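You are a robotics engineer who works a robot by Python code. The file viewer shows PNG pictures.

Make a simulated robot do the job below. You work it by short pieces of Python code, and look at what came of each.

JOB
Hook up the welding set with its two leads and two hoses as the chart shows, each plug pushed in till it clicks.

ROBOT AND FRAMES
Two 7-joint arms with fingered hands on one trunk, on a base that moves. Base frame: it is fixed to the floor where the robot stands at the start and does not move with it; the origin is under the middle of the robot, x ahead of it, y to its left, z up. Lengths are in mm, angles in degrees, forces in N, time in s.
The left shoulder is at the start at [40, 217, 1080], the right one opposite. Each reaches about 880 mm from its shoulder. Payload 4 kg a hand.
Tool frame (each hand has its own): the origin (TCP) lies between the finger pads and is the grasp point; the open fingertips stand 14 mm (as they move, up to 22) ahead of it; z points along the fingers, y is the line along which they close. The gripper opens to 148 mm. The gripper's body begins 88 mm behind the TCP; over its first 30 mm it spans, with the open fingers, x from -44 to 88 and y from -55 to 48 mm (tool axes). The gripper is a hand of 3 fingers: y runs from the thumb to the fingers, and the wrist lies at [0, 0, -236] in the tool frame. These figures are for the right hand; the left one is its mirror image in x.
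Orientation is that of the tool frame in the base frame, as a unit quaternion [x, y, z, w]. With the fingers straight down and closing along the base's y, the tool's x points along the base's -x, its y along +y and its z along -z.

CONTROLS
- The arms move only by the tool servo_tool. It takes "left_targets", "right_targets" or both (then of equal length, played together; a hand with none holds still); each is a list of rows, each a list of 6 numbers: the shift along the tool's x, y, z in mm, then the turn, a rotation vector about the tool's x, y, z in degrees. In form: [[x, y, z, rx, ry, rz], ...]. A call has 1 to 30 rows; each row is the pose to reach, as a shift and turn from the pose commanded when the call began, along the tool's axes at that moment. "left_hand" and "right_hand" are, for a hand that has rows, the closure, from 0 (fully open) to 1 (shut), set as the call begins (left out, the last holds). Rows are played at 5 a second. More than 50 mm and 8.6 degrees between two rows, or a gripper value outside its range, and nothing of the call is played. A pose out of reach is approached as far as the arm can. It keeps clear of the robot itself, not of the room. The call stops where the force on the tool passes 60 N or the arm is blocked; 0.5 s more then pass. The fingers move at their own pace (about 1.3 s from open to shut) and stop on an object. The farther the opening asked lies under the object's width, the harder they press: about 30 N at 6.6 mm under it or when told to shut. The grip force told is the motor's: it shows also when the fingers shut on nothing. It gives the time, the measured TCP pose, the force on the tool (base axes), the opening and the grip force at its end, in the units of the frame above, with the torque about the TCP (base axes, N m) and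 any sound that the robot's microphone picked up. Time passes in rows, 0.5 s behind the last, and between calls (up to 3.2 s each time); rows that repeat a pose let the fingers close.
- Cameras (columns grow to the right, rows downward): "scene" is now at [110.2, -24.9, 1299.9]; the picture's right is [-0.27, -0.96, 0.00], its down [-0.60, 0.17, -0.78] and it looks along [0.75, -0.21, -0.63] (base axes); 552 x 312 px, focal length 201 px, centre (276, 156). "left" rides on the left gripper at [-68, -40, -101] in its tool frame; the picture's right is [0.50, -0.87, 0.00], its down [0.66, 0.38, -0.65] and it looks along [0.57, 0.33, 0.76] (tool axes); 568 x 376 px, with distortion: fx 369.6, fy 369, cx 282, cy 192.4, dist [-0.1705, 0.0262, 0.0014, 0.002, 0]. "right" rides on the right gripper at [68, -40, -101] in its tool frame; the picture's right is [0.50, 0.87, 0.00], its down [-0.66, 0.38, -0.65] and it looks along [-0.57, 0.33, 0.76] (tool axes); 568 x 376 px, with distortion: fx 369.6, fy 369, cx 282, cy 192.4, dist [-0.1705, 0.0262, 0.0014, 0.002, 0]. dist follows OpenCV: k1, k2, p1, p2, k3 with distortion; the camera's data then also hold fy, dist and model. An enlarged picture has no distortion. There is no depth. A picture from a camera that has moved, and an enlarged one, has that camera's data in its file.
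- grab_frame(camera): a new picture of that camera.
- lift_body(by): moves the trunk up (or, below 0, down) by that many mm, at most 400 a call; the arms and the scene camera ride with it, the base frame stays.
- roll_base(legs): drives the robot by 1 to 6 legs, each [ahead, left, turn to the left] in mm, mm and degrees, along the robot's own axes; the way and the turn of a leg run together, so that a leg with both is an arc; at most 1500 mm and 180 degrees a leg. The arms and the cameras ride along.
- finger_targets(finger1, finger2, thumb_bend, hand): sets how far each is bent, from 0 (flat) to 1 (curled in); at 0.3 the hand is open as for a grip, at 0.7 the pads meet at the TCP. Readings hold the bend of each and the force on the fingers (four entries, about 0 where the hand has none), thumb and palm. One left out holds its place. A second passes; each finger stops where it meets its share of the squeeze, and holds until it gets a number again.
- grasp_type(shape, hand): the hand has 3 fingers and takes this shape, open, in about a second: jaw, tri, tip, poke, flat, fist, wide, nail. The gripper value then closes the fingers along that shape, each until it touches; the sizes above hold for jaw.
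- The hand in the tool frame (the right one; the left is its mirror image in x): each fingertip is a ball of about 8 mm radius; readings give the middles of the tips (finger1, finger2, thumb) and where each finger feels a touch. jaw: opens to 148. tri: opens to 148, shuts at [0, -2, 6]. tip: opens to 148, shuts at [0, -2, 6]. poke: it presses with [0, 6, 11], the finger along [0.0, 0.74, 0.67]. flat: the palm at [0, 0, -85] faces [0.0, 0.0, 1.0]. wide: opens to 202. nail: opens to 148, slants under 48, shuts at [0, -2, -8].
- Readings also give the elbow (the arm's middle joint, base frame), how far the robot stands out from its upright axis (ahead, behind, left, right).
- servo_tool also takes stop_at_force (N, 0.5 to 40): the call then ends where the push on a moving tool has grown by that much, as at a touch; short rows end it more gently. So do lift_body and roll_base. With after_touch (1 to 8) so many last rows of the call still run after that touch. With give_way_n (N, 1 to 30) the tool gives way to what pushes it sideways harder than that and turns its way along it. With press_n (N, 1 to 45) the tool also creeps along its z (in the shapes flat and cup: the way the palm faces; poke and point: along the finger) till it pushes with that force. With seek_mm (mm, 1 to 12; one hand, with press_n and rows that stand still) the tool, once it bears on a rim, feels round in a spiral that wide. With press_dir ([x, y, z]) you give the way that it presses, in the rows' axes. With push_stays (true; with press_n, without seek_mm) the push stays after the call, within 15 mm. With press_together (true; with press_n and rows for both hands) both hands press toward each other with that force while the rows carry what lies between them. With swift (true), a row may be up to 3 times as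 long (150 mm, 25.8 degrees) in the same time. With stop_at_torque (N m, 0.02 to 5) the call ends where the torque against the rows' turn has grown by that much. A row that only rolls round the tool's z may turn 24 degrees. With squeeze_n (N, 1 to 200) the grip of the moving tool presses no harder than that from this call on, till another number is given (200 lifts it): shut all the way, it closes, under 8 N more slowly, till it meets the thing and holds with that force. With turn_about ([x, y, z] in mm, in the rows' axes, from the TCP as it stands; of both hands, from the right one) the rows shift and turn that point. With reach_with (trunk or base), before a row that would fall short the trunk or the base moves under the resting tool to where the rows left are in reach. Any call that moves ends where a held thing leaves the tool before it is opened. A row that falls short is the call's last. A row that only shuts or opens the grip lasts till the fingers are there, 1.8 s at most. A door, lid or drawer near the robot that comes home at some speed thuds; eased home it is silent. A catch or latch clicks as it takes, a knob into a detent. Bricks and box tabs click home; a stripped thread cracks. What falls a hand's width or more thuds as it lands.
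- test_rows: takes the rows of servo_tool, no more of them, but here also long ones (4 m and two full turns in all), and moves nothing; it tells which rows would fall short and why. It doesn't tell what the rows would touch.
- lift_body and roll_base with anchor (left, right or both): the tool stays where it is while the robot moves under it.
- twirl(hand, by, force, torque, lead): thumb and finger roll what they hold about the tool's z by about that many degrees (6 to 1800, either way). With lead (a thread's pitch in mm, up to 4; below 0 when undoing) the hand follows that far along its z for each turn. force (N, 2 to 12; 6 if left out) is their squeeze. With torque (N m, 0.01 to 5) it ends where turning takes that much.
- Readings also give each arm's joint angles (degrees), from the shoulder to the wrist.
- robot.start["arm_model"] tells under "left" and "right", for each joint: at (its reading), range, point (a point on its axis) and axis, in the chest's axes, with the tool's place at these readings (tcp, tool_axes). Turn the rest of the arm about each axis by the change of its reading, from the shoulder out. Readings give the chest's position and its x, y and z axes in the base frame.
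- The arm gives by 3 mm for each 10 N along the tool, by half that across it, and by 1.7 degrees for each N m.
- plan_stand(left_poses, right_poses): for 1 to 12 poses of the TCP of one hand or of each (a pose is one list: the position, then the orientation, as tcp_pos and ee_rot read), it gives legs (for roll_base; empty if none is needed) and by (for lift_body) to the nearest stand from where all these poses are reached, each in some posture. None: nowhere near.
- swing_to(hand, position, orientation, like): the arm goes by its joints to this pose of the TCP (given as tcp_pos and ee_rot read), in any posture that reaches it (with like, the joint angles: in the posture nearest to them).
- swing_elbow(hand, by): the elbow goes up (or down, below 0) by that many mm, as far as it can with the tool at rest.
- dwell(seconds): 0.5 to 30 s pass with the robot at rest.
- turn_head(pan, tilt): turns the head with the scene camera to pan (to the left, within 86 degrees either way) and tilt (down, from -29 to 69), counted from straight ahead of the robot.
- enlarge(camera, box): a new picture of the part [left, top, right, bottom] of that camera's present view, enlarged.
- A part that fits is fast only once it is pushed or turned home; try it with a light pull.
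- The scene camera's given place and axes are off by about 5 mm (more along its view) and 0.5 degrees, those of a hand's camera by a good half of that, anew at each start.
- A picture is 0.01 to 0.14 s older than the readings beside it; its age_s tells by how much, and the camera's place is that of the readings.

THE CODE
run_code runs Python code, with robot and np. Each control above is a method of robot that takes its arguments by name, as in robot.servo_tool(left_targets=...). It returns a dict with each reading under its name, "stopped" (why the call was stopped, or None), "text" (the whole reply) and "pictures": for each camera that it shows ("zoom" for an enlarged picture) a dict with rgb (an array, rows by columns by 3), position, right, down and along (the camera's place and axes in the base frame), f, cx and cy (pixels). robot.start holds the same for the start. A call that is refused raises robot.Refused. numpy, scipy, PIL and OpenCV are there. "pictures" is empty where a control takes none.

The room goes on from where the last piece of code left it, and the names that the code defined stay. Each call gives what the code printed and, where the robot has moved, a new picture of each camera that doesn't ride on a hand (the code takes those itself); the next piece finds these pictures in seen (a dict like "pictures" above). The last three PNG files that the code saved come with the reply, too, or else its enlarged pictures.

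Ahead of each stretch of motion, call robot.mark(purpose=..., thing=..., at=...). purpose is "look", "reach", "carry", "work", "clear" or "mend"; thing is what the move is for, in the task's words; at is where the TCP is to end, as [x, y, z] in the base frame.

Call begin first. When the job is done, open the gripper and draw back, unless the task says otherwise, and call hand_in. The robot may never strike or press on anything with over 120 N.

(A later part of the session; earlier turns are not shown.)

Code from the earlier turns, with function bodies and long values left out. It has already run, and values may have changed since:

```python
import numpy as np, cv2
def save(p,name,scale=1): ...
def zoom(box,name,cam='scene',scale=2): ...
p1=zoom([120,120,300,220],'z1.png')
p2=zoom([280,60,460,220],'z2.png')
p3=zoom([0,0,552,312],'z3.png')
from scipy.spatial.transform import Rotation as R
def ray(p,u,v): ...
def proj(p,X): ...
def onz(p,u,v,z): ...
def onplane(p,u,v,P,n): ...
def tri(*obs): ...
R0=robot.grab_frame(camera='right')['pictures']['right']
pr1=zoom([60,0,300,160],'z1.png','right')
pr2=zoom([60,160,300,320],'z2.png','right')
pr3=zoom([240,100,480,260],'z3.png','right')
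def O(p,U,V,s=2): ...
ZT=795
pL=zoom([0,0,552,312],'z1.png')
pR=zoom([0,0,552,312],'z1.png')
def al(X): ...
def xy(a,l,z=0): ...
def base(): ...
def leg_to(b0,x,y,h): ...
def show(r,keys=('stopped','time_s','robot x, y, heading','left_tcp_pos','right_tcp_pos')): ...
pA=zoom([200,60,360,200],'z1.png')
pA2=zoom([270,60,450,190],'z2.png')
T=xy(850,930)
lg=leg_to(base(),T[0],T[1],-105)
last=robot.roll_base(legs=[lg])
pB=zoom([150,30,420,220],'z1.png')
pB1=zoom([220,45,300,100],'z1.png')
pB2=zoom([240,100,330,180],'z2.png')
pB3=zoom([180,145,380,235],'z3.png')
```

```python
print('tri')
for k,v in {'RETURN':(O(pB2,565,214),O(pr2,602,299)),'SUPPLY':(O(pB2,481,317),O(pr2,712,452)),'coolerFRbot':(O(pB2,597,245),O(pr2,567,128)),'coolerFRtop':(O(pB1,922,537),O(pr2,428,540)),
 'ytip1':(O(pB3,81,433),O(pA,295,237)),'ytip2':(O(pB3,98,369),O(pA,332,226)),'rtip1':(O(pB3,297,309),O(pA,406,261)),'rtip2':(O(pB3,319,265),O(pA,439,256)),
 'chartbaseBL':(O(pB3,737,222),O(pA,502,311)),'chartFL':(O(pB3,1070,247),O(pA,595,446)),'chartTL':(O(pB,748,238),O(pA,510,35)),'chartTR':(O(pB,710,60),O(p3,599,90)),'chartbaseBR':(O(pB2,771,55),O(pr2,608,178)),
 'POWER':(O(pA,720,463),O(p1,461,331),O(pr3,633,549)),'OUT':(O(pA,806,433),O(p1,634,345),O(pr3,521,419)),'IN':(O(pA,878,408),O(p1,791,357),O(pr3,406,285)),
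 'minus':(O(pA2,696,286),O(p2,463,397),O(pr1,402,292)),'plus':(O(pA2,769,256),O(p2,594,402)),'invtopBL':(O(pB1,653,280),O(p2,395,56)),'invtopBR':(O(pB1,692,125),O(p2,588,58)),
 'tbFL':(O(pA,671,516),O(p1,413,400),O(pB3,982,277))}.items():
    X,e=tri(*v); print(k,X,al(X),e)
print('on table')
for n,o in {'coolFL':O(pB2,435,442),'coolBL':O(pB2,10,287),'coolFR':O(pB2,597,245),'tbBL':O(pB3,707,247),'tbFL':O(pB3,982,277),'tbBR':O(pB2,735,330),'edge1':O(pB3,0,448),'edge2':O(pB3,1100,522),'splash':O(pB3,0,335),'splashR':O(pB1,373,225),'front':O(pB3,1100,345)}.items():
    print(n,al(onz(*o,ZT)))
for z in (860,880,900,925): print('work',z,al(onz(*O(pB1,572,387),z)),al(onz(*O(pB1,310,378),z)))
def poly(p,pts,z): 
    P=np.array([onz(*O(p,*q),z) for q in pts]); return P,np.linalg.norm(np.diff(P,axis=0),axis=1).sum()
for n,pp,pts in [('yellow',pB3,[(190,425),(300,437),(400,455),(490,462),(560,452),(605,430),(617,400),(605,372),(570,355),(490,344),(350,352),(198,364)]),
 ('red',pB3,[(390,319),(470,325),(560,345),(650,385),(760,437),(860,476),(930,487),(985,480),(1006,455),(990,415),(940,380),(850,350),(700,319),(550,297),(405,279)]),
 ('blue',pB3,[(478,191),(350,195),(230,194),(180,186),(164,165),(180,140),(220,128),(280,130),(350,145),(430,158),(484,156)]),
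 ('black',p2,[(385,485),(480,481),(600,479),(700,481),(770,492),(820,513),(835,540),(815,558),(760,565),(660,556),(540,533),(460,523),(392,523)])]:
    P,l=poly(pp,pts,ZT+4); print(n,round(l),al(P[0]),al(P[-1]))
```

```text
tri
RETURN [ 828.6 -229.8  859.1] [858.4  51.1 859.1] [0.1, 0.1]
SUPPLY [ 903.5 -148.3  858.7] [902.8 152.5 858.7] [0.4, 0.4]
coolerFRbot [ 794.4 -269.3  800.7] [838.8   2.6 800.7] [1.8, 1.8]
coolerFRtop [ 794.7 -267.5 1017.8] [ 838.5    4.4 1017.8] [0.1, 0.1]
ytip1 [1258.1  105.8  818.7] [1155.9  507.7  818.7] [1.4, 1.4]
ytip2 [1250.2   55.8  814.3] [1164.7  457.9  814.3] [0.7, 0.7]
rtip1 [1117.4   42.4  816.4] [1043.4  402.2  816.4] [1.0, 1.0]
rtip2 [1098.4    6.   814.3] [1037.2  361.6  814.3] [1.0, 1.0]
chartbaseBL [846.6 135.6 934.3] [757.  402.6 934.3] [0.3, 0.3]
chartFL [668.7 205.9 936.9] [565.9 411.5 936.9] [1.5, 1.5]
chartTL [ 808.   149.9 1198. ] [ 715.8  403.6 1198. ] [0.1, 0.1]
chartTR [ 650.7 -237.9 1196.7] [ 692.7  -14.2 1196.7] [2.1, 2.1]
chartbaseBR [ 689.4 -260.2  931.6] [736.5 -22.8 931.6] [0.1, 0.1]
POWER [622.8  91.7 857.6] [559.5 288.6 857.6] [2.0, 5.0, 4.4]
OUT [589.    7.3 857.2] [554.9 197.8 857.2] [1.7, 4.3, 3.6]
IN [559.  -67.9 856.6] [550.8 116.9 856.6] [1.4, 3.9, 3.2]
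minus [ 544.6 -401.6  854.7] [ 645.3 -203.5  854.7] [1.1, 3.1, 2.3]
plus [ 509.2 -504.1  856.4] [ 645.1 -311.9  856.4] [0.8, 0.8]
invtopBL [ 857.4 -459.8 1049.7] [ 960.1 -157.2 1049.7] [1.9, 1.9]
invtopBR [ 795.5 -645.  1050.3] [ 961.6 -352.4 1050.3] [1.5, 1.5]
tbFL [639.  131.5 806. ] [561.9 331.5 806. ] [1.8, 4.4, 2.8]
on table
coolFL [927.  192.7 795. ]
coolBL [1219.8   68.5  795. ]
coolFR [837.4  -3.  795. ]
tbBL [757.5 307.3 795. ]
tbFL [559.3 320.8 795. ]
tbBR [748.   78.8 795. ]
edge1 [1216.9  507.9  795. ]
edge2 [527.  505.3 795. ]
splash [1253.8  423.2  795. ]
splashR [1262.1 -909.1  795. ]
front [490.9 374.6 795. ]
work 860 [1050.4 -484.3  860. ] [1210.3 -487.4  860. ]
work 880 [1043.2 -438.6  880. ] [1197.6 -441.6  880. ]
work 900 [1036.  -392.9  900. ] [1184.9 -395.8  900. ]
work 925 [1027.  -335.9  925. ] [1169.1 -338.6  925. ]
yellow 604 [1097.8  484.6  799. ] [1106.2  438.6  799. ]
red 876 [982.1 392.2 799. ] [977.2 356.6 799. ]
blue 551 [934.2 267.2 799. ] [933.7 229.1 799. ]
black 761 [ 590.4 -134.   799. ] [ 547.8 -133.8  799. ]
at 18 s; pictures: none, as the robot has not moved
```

```python
import time
def grab(cam,name=None,s=2):
    p=robot.grab_frame(camera=cam)['pictures'][cam]
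    if name: save(p,name,s)
    return p
RB=grab('right','r.png'); LB=grab('left','l.png')
print(last['text'])
```

```text
time_s: 18.3
left_tcp_pos: [1085.2, 113.2, 1337.8]
left_ee_rot: [0.789, 0.614, 0.001, 0.003]
left_contact_force: [0.4, -0.4, 0.3]
left_torque: [-0.05, 0.02, 0.02]
left_grip_width: 148.0
left_grip_force: 0.0
left_shape: jaw
left_bend: [0.3, 0.3, 0.3]
left_finger forces: [0.0, 0.0, 0.1, 0.0, 0.1, 0.1]
left_fingertips: [[-70.8, 41.2, 6.0], [71.3, 40.9, 6.2], [0.6, -82.2, 6.9]]
left_joint angles: [134.7, 16.4, -108.2, 63.9, -99.0, 133.9, -93.2]
left_elbow: [1310.1, 246.8, 1476.0]
right_tcp_pos: [750.7, 327.1, 1384.6]
right_ee_rot: [0.791, 0.612, 0.004, 0.006]
right_contact_force: [0.1, -0.9, 0.4]
right_torque: [-0.04, 0.02, -0.03]
right_grip_width: 147.9
right_grip_force: 0.1
right_shape: jaw
right_bend: [0.3, 0.3, 0.3]
right_finger forces: [0.0, 0.0, 0.0, 0.0, 0.0, 0.0]
right_fingertips: [[71.4, 41.0, 6.1], [-70.6, 40.9, 6.7], [0.2, -81.7, 5.6]]
right_joint angles: [-15.3, 148.4, 43.0, 85.1, -80.6, 129.7, 76.7]
right_elbow: [690.6, 563.9, 1533.8]
trunk travel left (down, up): [-399.0, 107.0]
robot x, y, heading: [1104.4, 609.9, -104.3]
stands out: [580.0, 278.0, 358.0, 485.0]
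chest position: [1096.5, 623.1, 1229.7]
chest axes: [[-0.2485, -0.9686, 0.0097], [0.9686, -0.2484, 0.0087], [-0.006, 0.0115, 0.9999]]
head pan, tilt: [0.1, 45.0]
cut short: leg 1
at 18 s; pictures: r.png, l.png
```

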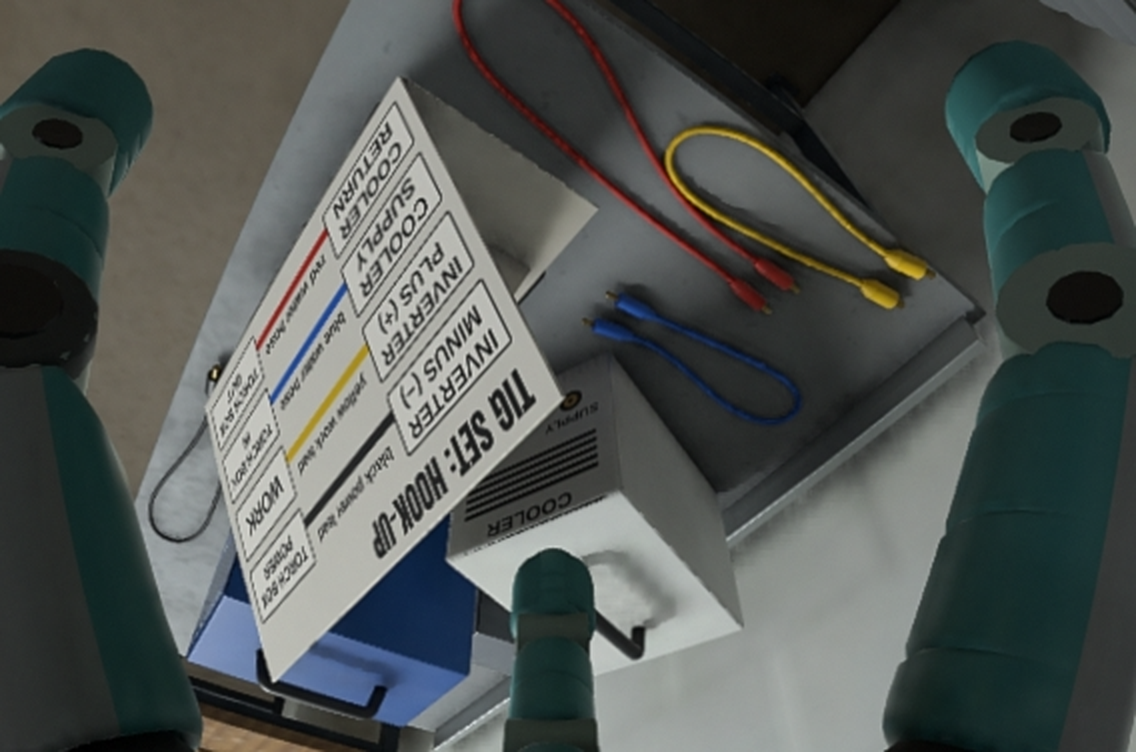

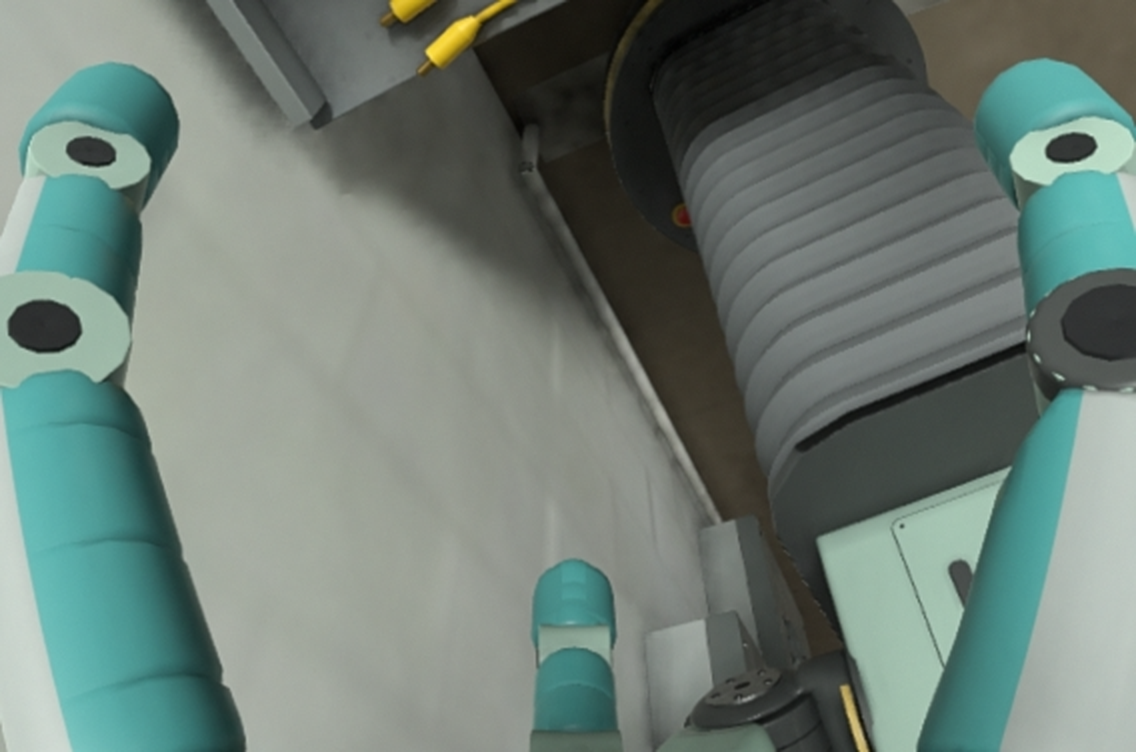

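```python
RB1=zoom([270,125,365,188],'z1.png','right')
RB2=zoom([355,105,480,188],'z2.png','right')
SB1=zoom([232,150,292,200],'z3.png')
```

```text
at 18 s; pictures: z1.png, z2.png, z3.png
```

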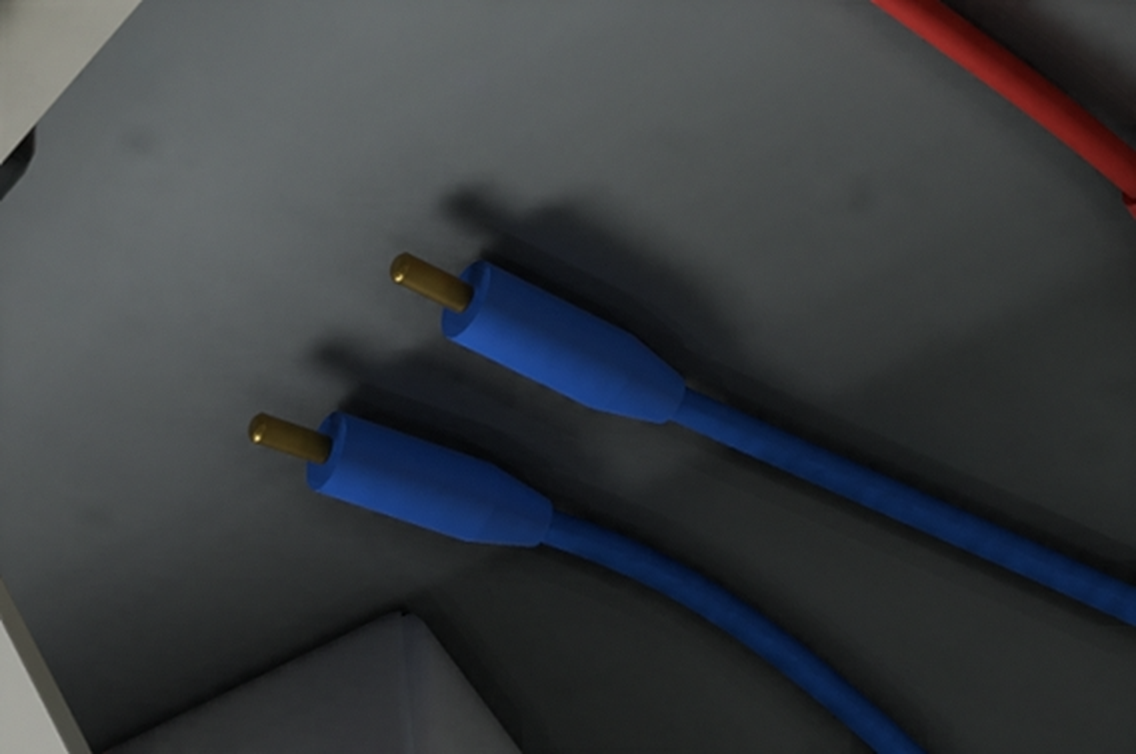

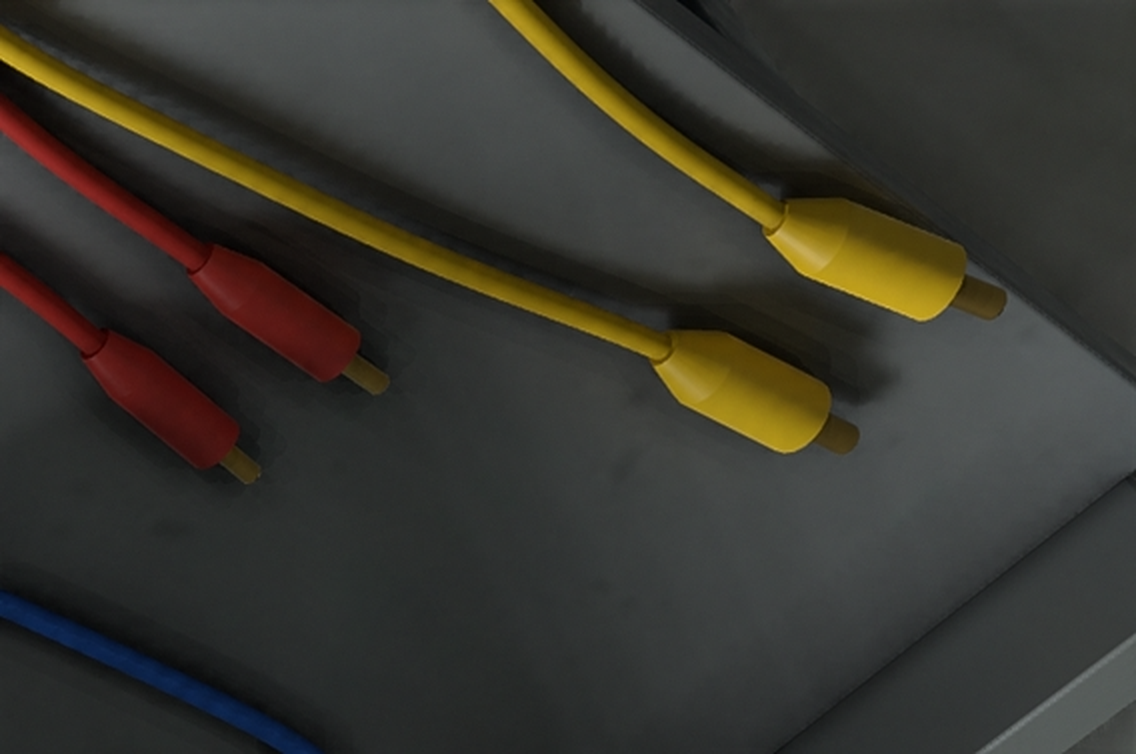

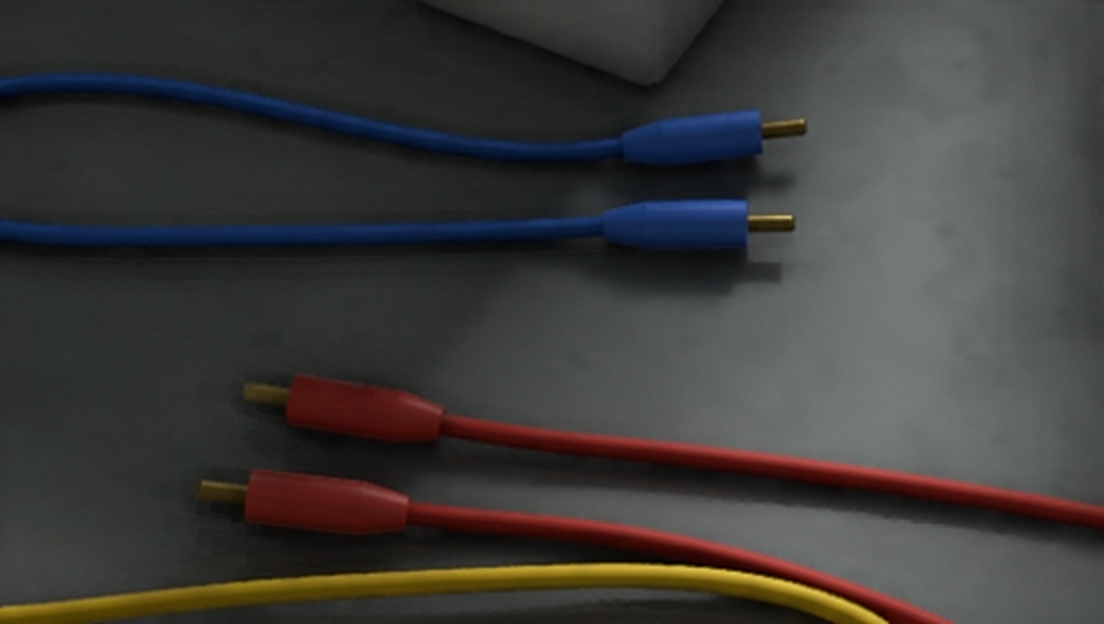

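```python
RB3=zoom([200,280,300,376],'z1.png','right')
SB2=zoom([185,175,265,222],'z2.png')
SB3=zoom([280,40,400,190],'z3.png')
```

```text
at 18 s; pictures: z1.png, z2.png, z3.png
```

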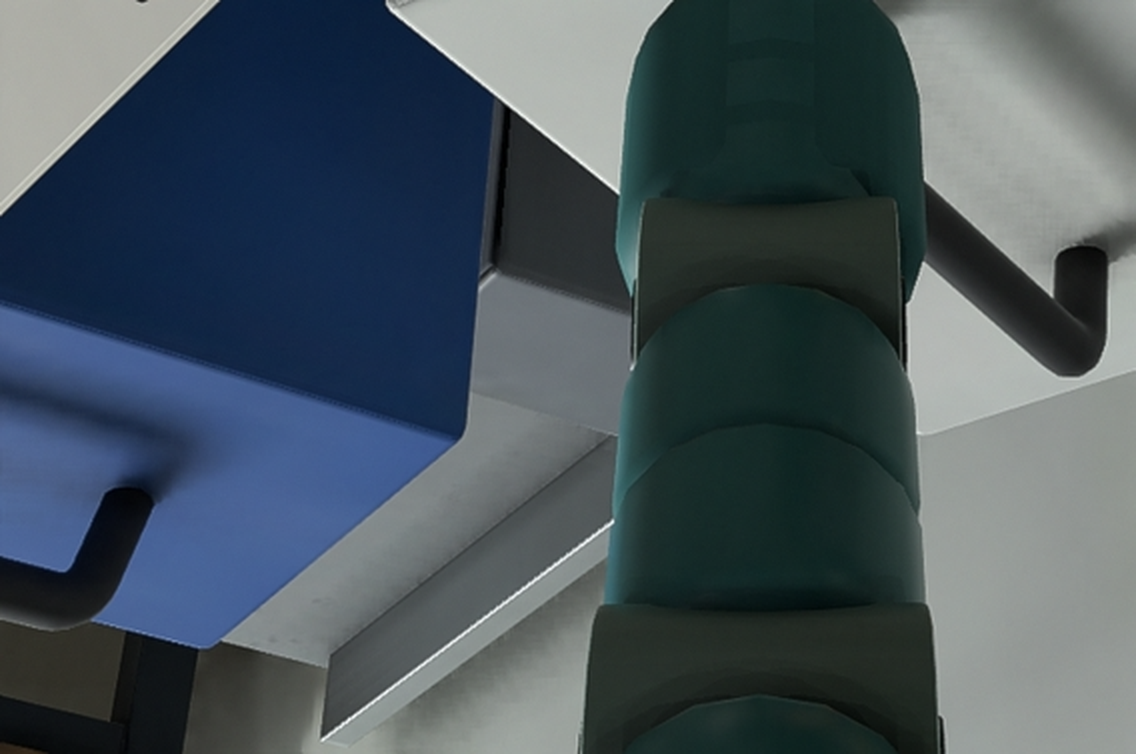

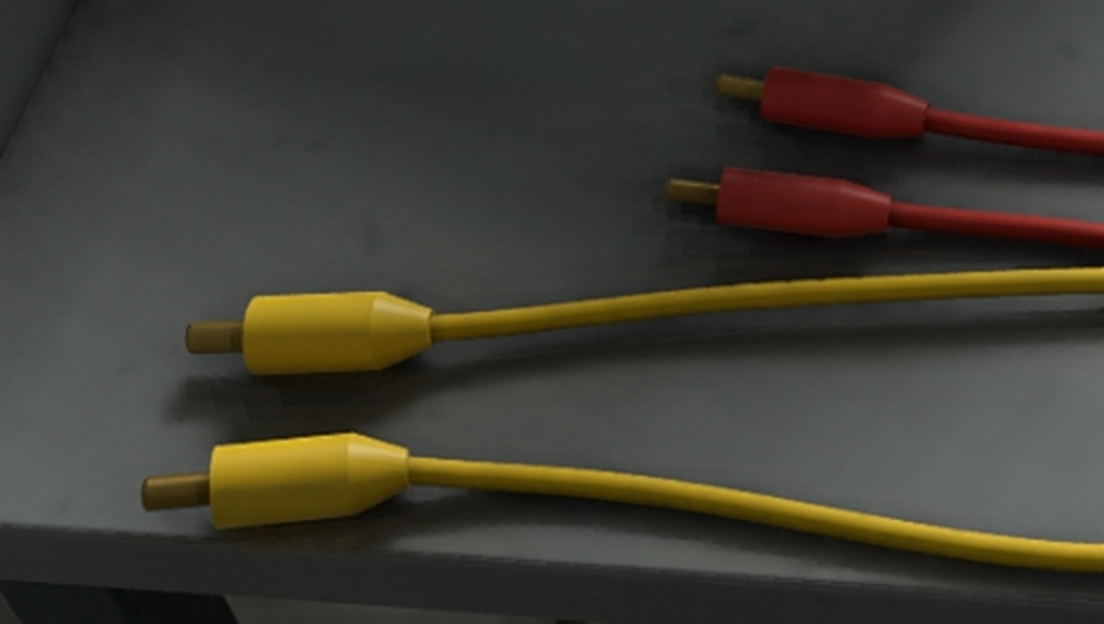

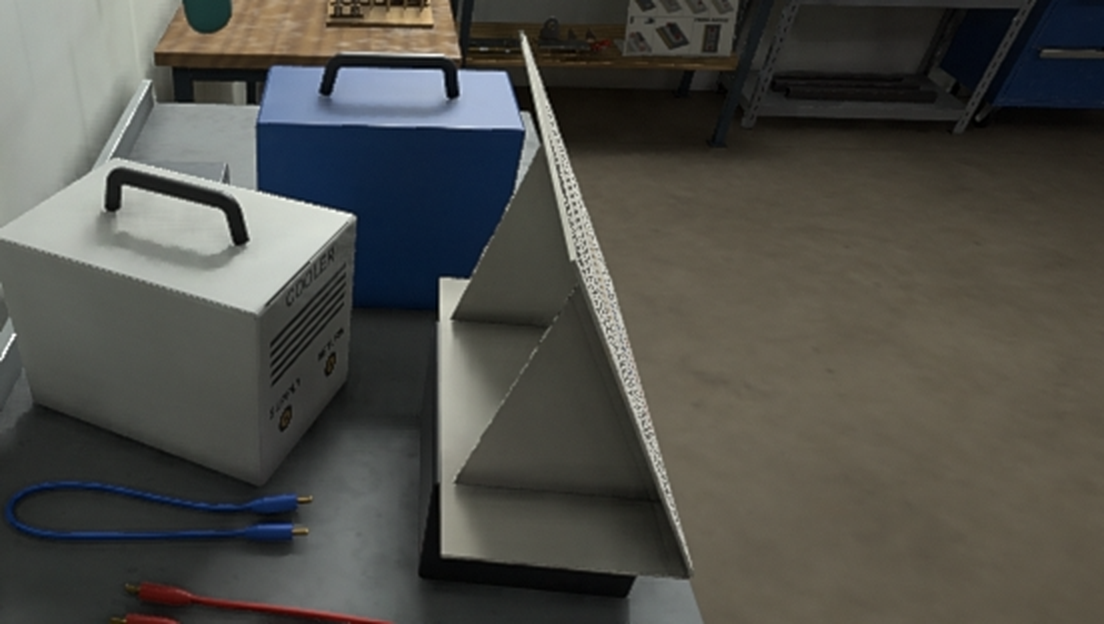

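```python
from scipy.optimize import least_squares
CAL={'scene':np.zeros(6),'right':np.zeros(6),'left':np.zeros(6)}
for p in (p1,p2,p3,pL,pR,pA,pA2,pB,pB1,pB2,pB3,SB1,SB2,SB3): p['cam']='scene'
for p in (R0,pr1,pr2,pr3,RB,RB1,RB2,RB3): p['cam']='right'
LB['cam']='left'
def zoom(box,name=None,cam='scene',scale=2):
    r=robot.enlarge(camera=cam,box=[int(round(b)) for b in box]); p=r['pictures']['zoom']; p['cam']=cam
    if name: save(p,name,scale)
    return p
def grab(cam,name=None,s=2):
    p=robot.grab_frame(camera=cam)['pictures'][cam]; p['cam']=cam
    if name: save(p,name,s)
    return p
def cor(p,cal=None):
    c=(cal or CAL)[p['cam']]
    M=np.array([p['right'],p['down'],p['along']],float).T
    U,_,Vt=np.linalg.svd(M); M=U@Vt
    M2=M@R.from_rotvec(np.radians(c[3:])).as_matrix()
    q={k:v for k,v in p.items() if k!='rgb'}; q['position']=np.array(p['position'])+M@c[:3]; q['right'],q['down'],q['along']=M2.T
    return q
def O(p,U,V,s=2): return (p,(U+0.5)/s-0.5,(V+0.5)/s-0.5)
def C(o): return (cor(o[0]),o[1],o[2])
def T3(*obs):
    X,e=tri(*[C(o) for o in obs]); return al(X),e
def Z3(o,z): return al(onz(*C(o),z))
OBS={'minus':[O(pA2,696,286),O(p2,463,397),O(pr1,402,292)],'invcorner':[O(p2,402,440),O(pr1,555,331)],
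'tipfar':[O(p2,307,482),O(pr1,857,415),O(pA2,632,394)],'tipnear':[O(p2,314,521),O(pr1,943,332),O(pA2,674,419)],
'POWER':[O(pA,720,463),O(p1,461,331),O(pr3,633,549)],'OUT':[O(pA,806,433),O(p1,634,345),O(pr3,521,419)],'IN':[O(pA,878,408),O(p1,791,357),O(pr3,406,285)],
'plus':[O(pA2,769,256),O(p2,594,402)],'tbFR':[O(p1,884,437),O(pr3,323,127)],'tableFL':[O(p1,16,487),O(pr3,955,645)],
'chartFR':[O(p1,1053,260),O(pr3,185,158),O(pA2,663,331)],'invtopFL':[O(p2,462,193),O(pr1,300,710),O(pA2,742,113)],
'RETURN':[O(pB2,565,214),O(pr2,602,299)],'SUPPLY':[O(pB2,481,317),O(pr2,712,452),O(RB,571,401)],
'coolFRtop':[O(pB1,922,537),O(pr2,428,540),O(RB3,390,8)],'coolFLbot':[O(SB1,652,84),O(RB1,404,612)],'coolFLtop':[O(pB2,427,125),O(RB,619,490)],'coolBLtop':[O(pB,290,219),O(RB,743,625)],
'chartbaseBL':[O(pB3,737,222),O(pA,502,311),O(RB,598,209)],'chartFL':[O(pB3,1070,247),O(pA,595,446),O(RB,400,76),O(p1,171,197)],'chartTL':[O(SB3,573,260),O(pA,510,35),O(RB,563,399),O(p3,288,83)],
'chartTR':[O(SB3,523,33),O(p3,599,90),O(RB,273,682)],'chartbaseBR':[O(pB2,771,55),O(pr2,608,178)],
'invtopBL':[O(pB1,653,280),O(p2,395,56),O(RB3,461,439)],'invtopBR':[O(pB1,692,125),O(p2,588,58),O(RB3,212,648)],
'bi_tip':[O(SB1,806,126),O(RB1,257,427)],'bo_tip':[O(SB1,795,222),O(RB1,399,267)],'bi_sh':[O(SB1,761,131),O(RB1,326,451)],'bo_sh':[O(SB1,747,224),O(RB1,466,299)],
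'bi_end':[O(SB1,623,147),O(RB1,546,522)],'bo_end':[O(SB1,604,226),O(RB1,677,399)],
'ri_tip':[O(SB1,246,392),O(RB2,253,474)],'ro_tip':[O(SB1,200,490),O(RB2,382,385)],'ri_end':[O(SB1,441,424),O(RB2,95,345)],'ro_end':[O(SB1,408,512),O(RB2,202,259)],
'yi_tip':[O(SB2,190,338),O(RB2,849,440)],'yo_tip':[O(SB2,146,494),O(RB2,997,304)],'yi_end':[O(SB2,429,327),O(RB2,664,349)],'yo_end':[O(SB2,406,470),O(RB2,777,219)],
'splashRtop':[O(pB1,365,163),O(RB3,324,738),O(p2,838,146)],'splashRbot':[O(pB1,373,225),O(RB3,330,657),O(p2,828,178)]}
def bundle(OBS,cams=('scene','right','left'),verbose=True):
    names=list(OBS)
    X0=np.array([tri(*[C(o) for o in OBS[n]])[0] for n in names])
    sig={'scene':np.array([4,4,7,.5,.5,.5]),'right':np.array([3,3,4,.3,.3,.3]),'left':np.array([3,3,4,.3,.3,.3])}
    def res(v):
        cal={c:v[6*i:6*i+6] for i,c in enumerate(cams)}; X=v[6*len(cams):].reshape(-1,3); out=[cal[c]/sig[c] for c in cams]; cache={}
        for n,x in zip(names,X):
            for p,u,vv in OBS[n]:
                if id(p) not in cache: cache[id(p)]=cor(p,cal)
                o,d=ray(cache[id(p)],u,vv); w=x-o; e=w-d*(w@d); out.append(e/(0.5+0.0012*np.linalg.norm(w)))
        return np.concatenate(out)
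    s=least_squares(res,np.concatenate([CAL[c] for c in cams]+[X0.ravel()]),loss='soft_l1')
    for i,c in enumerate(cams): CAL[c]=s.x[6*i:6*i+6].copy()
    if verbose:
        print(CAL)
        for n in names: print(n,*T3(*OBS[n]))
bundle(OBS)
```

```text
{'scene': array([ 1.882, -0.65 ,  6.973, -0.05 ,  0.171, -0.125]), 'right': array([0.829, 2.524, 1.656, 0.114, 0.198, 0.079]), 'left': array([ 0., -0., -0.,  0., -0.,  0.])}
minus [ 642.6 -201.6  857.8] [0.9, 1.2, 0.7]
invcorner [ 641.8 -158.5  805.8] [0.7, 0.7]
tipfar [578.6 -67.5 813.8] [0.6, 0.3, 0.3]
tipnear [532.  -69.7 818.5] [0.3, 0.5, 0.3]
POWER [558.  285.  859.8] [0.7, 0.7, 1.0]
OUT [553.2 195.2 859.7] [0.4, 0.4, 0.6]
IN [549.2 115.3 859.4] [0.1, 0.6, 0.6]
plus [ 644.5 -312.1  857.6] [0.2, 0.2]
tbFR [547.8  70.9 805.7] [0.3, 0.3]
tableFL [495.8 508.5 797.5] [0.0, 0.0]
chartFR [543.6 -10.7 934.4] [0.2, 0.1, 0.1]
invtopFL [ 644.9 -159.  1047. ] [0.8, 1.7, 2.2]
RETURN [854.5  53.6 860.3] [0.4, 0.4]
SUPPLY [898.7 154.6 859.8] [0.7, 1.0, 0.6]
coolFRtop [ 835.8    7.  1018.2] [1.4, 0.3, 1.2]
coolFLbot [920.6 203.3 804.9] [0.1, 0.1]
coolFLtop [ 919.3  200.7 1017. ] [0.1, 0.1]
coolBLtop [1202.1   82.8 1020.5] [2.3, 2.3]
chartbaseBL [754.2 399.3 933.3] [0.5, 0.1, 0.5]
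chartFL [564.1 408.9 936.4] [1.4, 0.5, 0.4, 0.9]
chartTL [ 713.6  400.5 1195. ] [0.6, 0.6, 0.3, 0.6]
chartTR [ 691.2  -16.4 1194.4] [2.1, 1.5, 0.7]
chartbaseBR [734.2 -19.8 932.2] [0.4, 0.4]
invtopBL [ 956.8 -158.4 1047.8] [0.2, 1.0, 1.0]
invtopBR [ 957.8 -351.3 1048.5] [0.3, 0.1, 0.4]
bi_tip [864.1 230.9 816.3] [0.2, 0.2]
bo_tip [865.3 274.7 815.1] [0.3, 0.3]
bi_sh [879.6 232.2 813.9] [0.2, 0.2]
bo_sh [881.3 274.5 812.4] [0.2, 0.2]
bi_end [926.9 240.6 810.9] [0.2, 0.2]
bo_end [929.2 278.3 811.6] [0.2, 0.2]
ri_tip [1033.6  357.6  812.4] [0.1, 0.1]
ro_tip [1038.1  398.9  816.8] [0.3, 0.3]
ri_end [970.9 363.3 809.9] [0.3, 0.3]
ro_end [975.1 398.2 811.2] [0.2, 0.2]
yi_tip [1157.9  455.8  813.9] [0.1, 0.1]
yo_tip [1149.5  505.9  819.9] [0.1, 0.1]
yi_end [1094.   447.   813.4] [0.0, 0.0]
yo_end [1088.1  489.1  811.5] [0.4, 0.4]
splashRtop [1245.5 -862.7  850.1] [0.4, 0.1, 0.4]
splashRbot [1248.1 -874.8  800.7] [1.9, 1.5, 0.6]
at 18 s; pictures: none, as the robot has not moved
```

```python
def dia(p,U1,V1,U2,V2,X,s=2):
    q=cor(p); o,d1=ray(q,*O(p,U1,V1,s)[1:]); o,d2=ray(q,*O(p,U2,V2,s)[1:]); return np.arccos(d1@d2)*np.linalg.norm(xy(*X)-o)
print('hose',dia(SB1,700,200,701,249,(895,275,813)),dia(RB1,545,292,510,368,(895,275,813)),'pin',dia(RB1,437,267,425,296,(870,275,813)),'cable',dia(RB1,800,441,786,472,(950,280,810)))
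print('lead',dia(SB2,300,294,300,373,(1130,452,816)),dia(RB2,770,350,732,428,(1130,452,816)),dia(pr1,800,318,762,365,(579,-100,816)),'pin',dia(SB2,215,321,215,353,(1150,455,816)))
for n,o,z in [('bo cyl end',O(SB1,646,225),812),('bo sh',O(SB1,747,224),812),('yi cyl end',O(SB2,380,331),816),('yi sh',O(SB2,253,335),816),('rib L back',O(SB3,457,482),935),('rib L front',O(SB3,655,498),935),('rib R back',O(SB3,454,319),935),('tbBL',O(SB3,420,576),805),('tbFL',O(SB3,629,597),805),('tbBR',O(pB2,735,330),805),('tbBRtop',O(pB2,762,137),930),('tbBLtop',O(pB2,762,437),930),('coolFRbot',O(pB2,597,245),805),('edge1',O(pB3,0,448),805),('edge2',O(pB3,1100,522),805)]: print(n,Z3(o,z))
print('workTL', [Z3(O(RB3,495,268),z) for z in (880,900,920,940)])
print('workTR', [Z3(O(pB1,572,387),z) for z in (880,900,920,940)])
print('workTRedge', [Z3(O(RB3,540,412),z) for z in (880,900,920,940)])
robot.mark(purpose='look',thing='own hands, for the clearance at the cooler',at=[751,327,1385])
last=robot.turn_head(pan=-12,tilt=5)
H1=zoom([0,0,552,312],'z1.png')
```

```text
hose 16.40350299675048 15.613008550043679 pin 5.789132189487891 cable 6.505993251617998
lead 21.097253852025723 22.091132487524376 21.247856014719893 pin 8.528022313202516
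bo cyl end [915.  277.4 812. ]
bo sh [881.2 274.4 812. ]
yi cyl end [1105.9  451.   816. ]
yi sh [1140.   454.9  816. ]
rib L back [737.1 316.4 935. ]
rib L front [572.8 323.4 935. ]
rib R back [724.   65.6 935. ]
tbBL [754.7 315.1 805. ]
tbFL [558.8 325.8 805. ]
tbBR [745.9  90.8 805. ]
tbBRtop [743.1  67.  930. ]
tbBLtop [754.7 313.8 930. ]
coolFRbot [833.3  11.3 805. ]
edge1 [1203.7  510.8  805. ]
edge2 [529.6 507.4 805. ]
workTL [array([1046.8, -316.3,  880. ]), array([1030.8, -285.6,  900. ]), array([1014.8, -254.9,  920. ]), array([ 998.8, -224.2,  940. ])]
workTR [array([1036.9, -430.5,  880. ]), array([1029.8, -385. ,  900. ]), array([1022.7, -339.4,  920. ]), array([1015.7, -293.9,  940. ])]
workTRedge [array([1127.4, -414.4,  880. ]), array([1108.8, -380.4,  900. ]), array([1090.1, -346.5,  920. ]), array([1071.5, -312.6,  940. ])]
at 20 s; pictures: scene, z1.png
```

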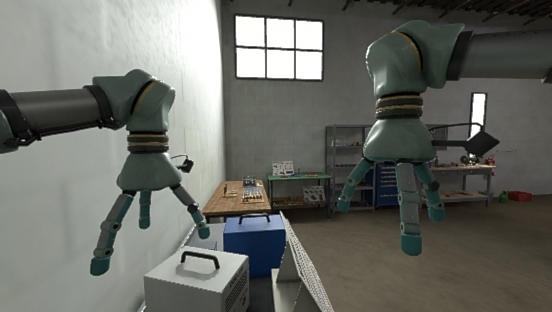

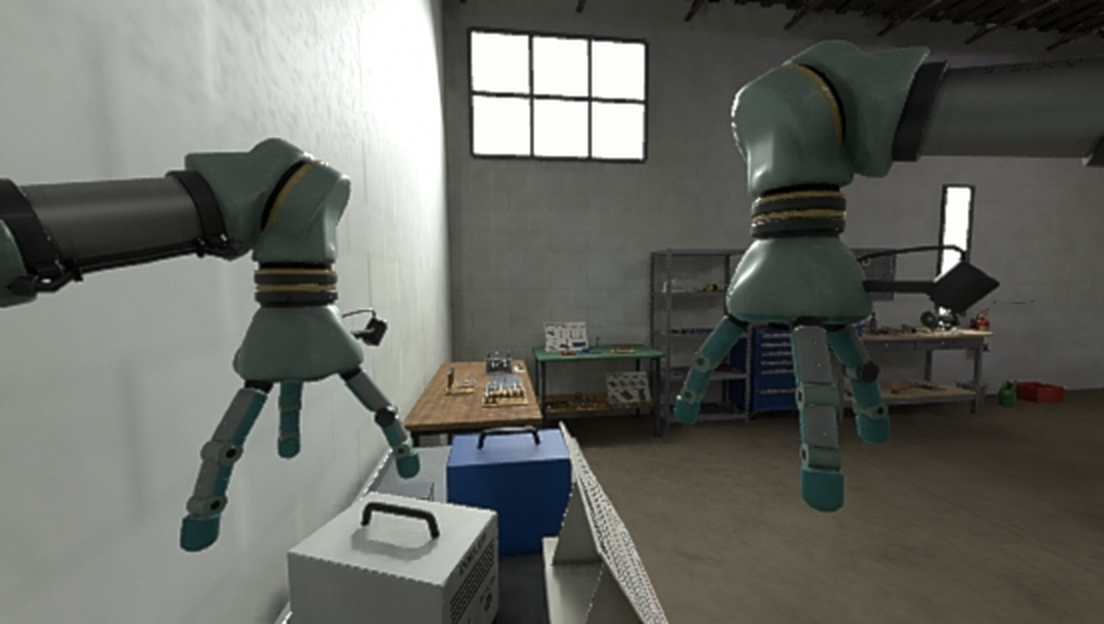

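```python
robot.mark(purpose='reach',thing='blue water hose plug',at=xy(905,236,815).round().tolist())
last=robot.finger_targets(finger1=0.68,finger2=0.68,thumb_bend=0.56,hand='left')
print(last['left_fingertips'],last['left_bend'],last['left_grip_width'],last['left_finger forces'])
H2=zoom([40,110,260,290],'z1.png')
LB2=grab('left','l.png')
```

```text
[[-10.6, 6.9, 6.3], [10.9, 6.0, 6.0], [0.5, -34.0, 5.5]] [0.68, 0.68, 0.56] 26.8 [0.0, 0.0, 0.0, 0.0, 0.0, 0.1]
at 22 s; pictures: scene, z1.png, l.png
```

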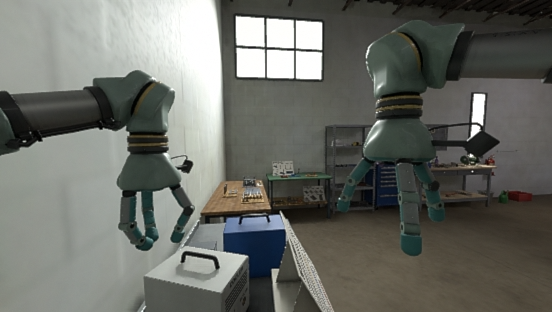

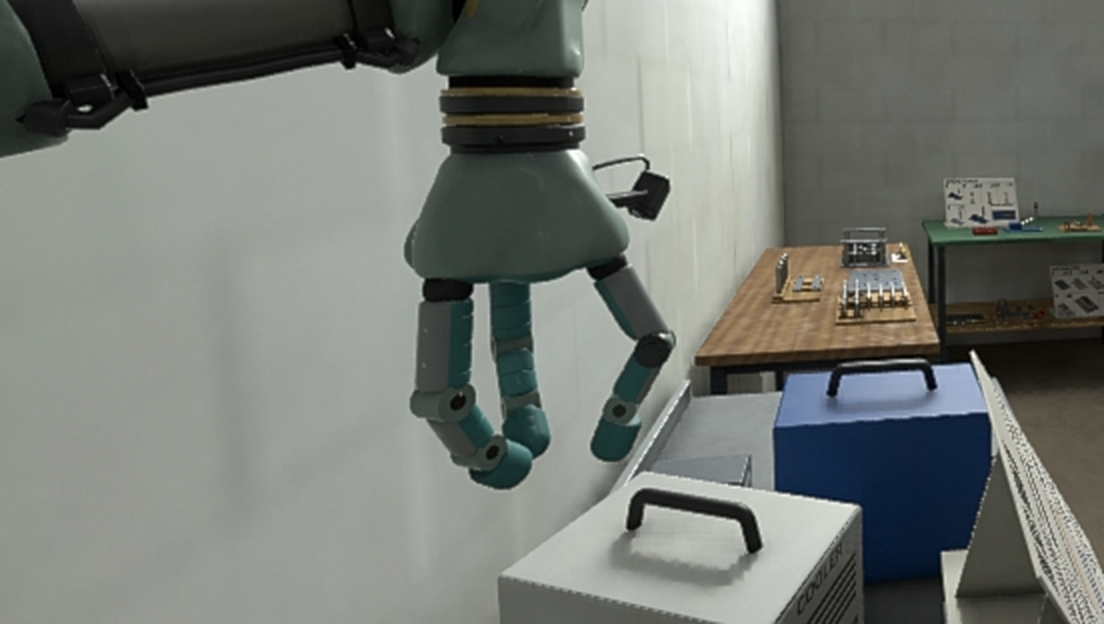

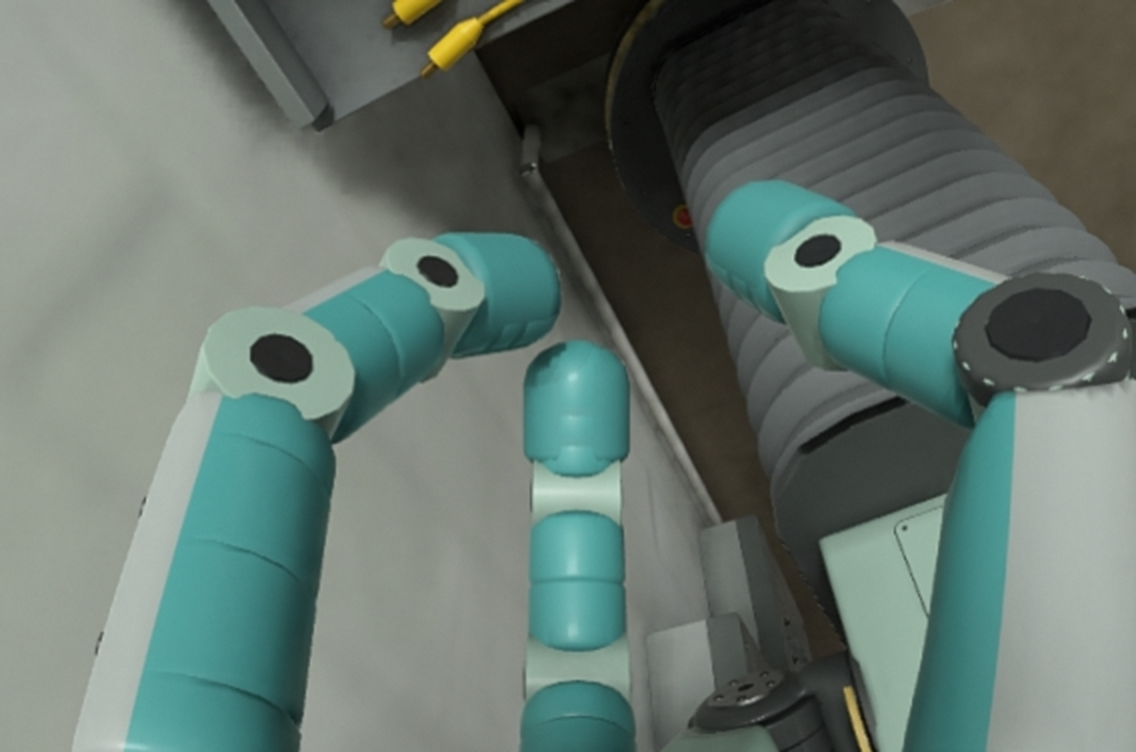

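```python
def pose(r,h): return np.array(r[h+'_tcp_pos'],float), R.from_quat(r[h+'_ee_rot']).as_matrix()
def toolcam(h,p):
    m=1 if h=='right' else -1
    q={k:v for k,v in p.items() if k!='rgb'}
    return q
Pl,Rl=pose(last,'left')
def totool(P,Rm,X): return Rm.T@(X-P)
print('cam in tool',totool(Pl,Rl,LB2['position']),Rl.T@LB2['right'],Rl.T@LB2['down'],Rl.T@LB2['along'])
for nm,sd,pts in [('f1',np.array([-.866,.5,0]),[(281,358),(438,271)]),('th',np.array([0,-1.,0]),[(1038,316),(818,250)])]:
    n=np.cross(sd,[0,0,1.]); n*=np.sign(n@np.array([-68,-40,0]))
    for U,V in pts:
        for off in (9,11):
            X=totool(Pl,Rl,onplane(*O(LB2,U,V),Pl+Rl@(n*off),Rl@n)); print(nm,off,round(X@sd,1),X[2].round(1))
    for U,V in ([(560,285),(500,234),(520,345)] if nm=='f1' else [(706,245),(770,182)]):
        X=totool(Pl,Rl,onplane(*O(LB2,U,V),Pl,Rl@n)); print(nm,'outline',round(X@sd,1),X[2].round(1))
for t in last['left_fingertips']: print(proj(LB2,Pl+Rl@np.array(t))*2)
n=Rl@np.array([1.,0,0])
for U,V in [(607,262),(652,349),(620,410),(612,445),(675,345),(630,245),(585,140),(670,185),(655,220)]:
    X=totool(Pl,Rl,onplane(*C(O(H2,U,V)),Pl,n)); print('scene th',X.round(1))
```

```text
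cam in tool [ -69.756  -40.807 -101.119] [ 0.5   -0.866  0.   ] [ 0.655  0.378 -0.654] [0.566 0.327 0.757]
f1 9 42.4 -36.3
f1 11 42.3 -38.5
f1 9 26.9 -5.5
f1 11 27.3 -8.7
f1 outline 0.5 22.7
f1 outline 14.5 30.8
f1 outline 8.1 -1.8
th 9 63.2 -41.9
th 11 62.4 -43.8
th 9 45.6 -14.7
th 11 45.5 -17.6
th outline 29.6 13.5
th outline 44.5 24.4
[497.566 309.021]
[562.728 387.439]
[737.662 259.752]
scene th [ -0.  -42.3 -90.8]
scene th [  0.  -62.2 -43.4]
scene th [ -0.  -45.4 -12. ]
scene th [  0.  -40.8   6.5]
scene th [ -0.  -73.6 -44.7]
scene th [ -0.  -53.6 -99.1]
scene th [  -0.   -34.6 -153.5]
scene th [   0.   -74.  -129.6]
scene th [  -0.   -66.1 -111.6]
at 22 s; pictures: none, as the robot has not moved
```

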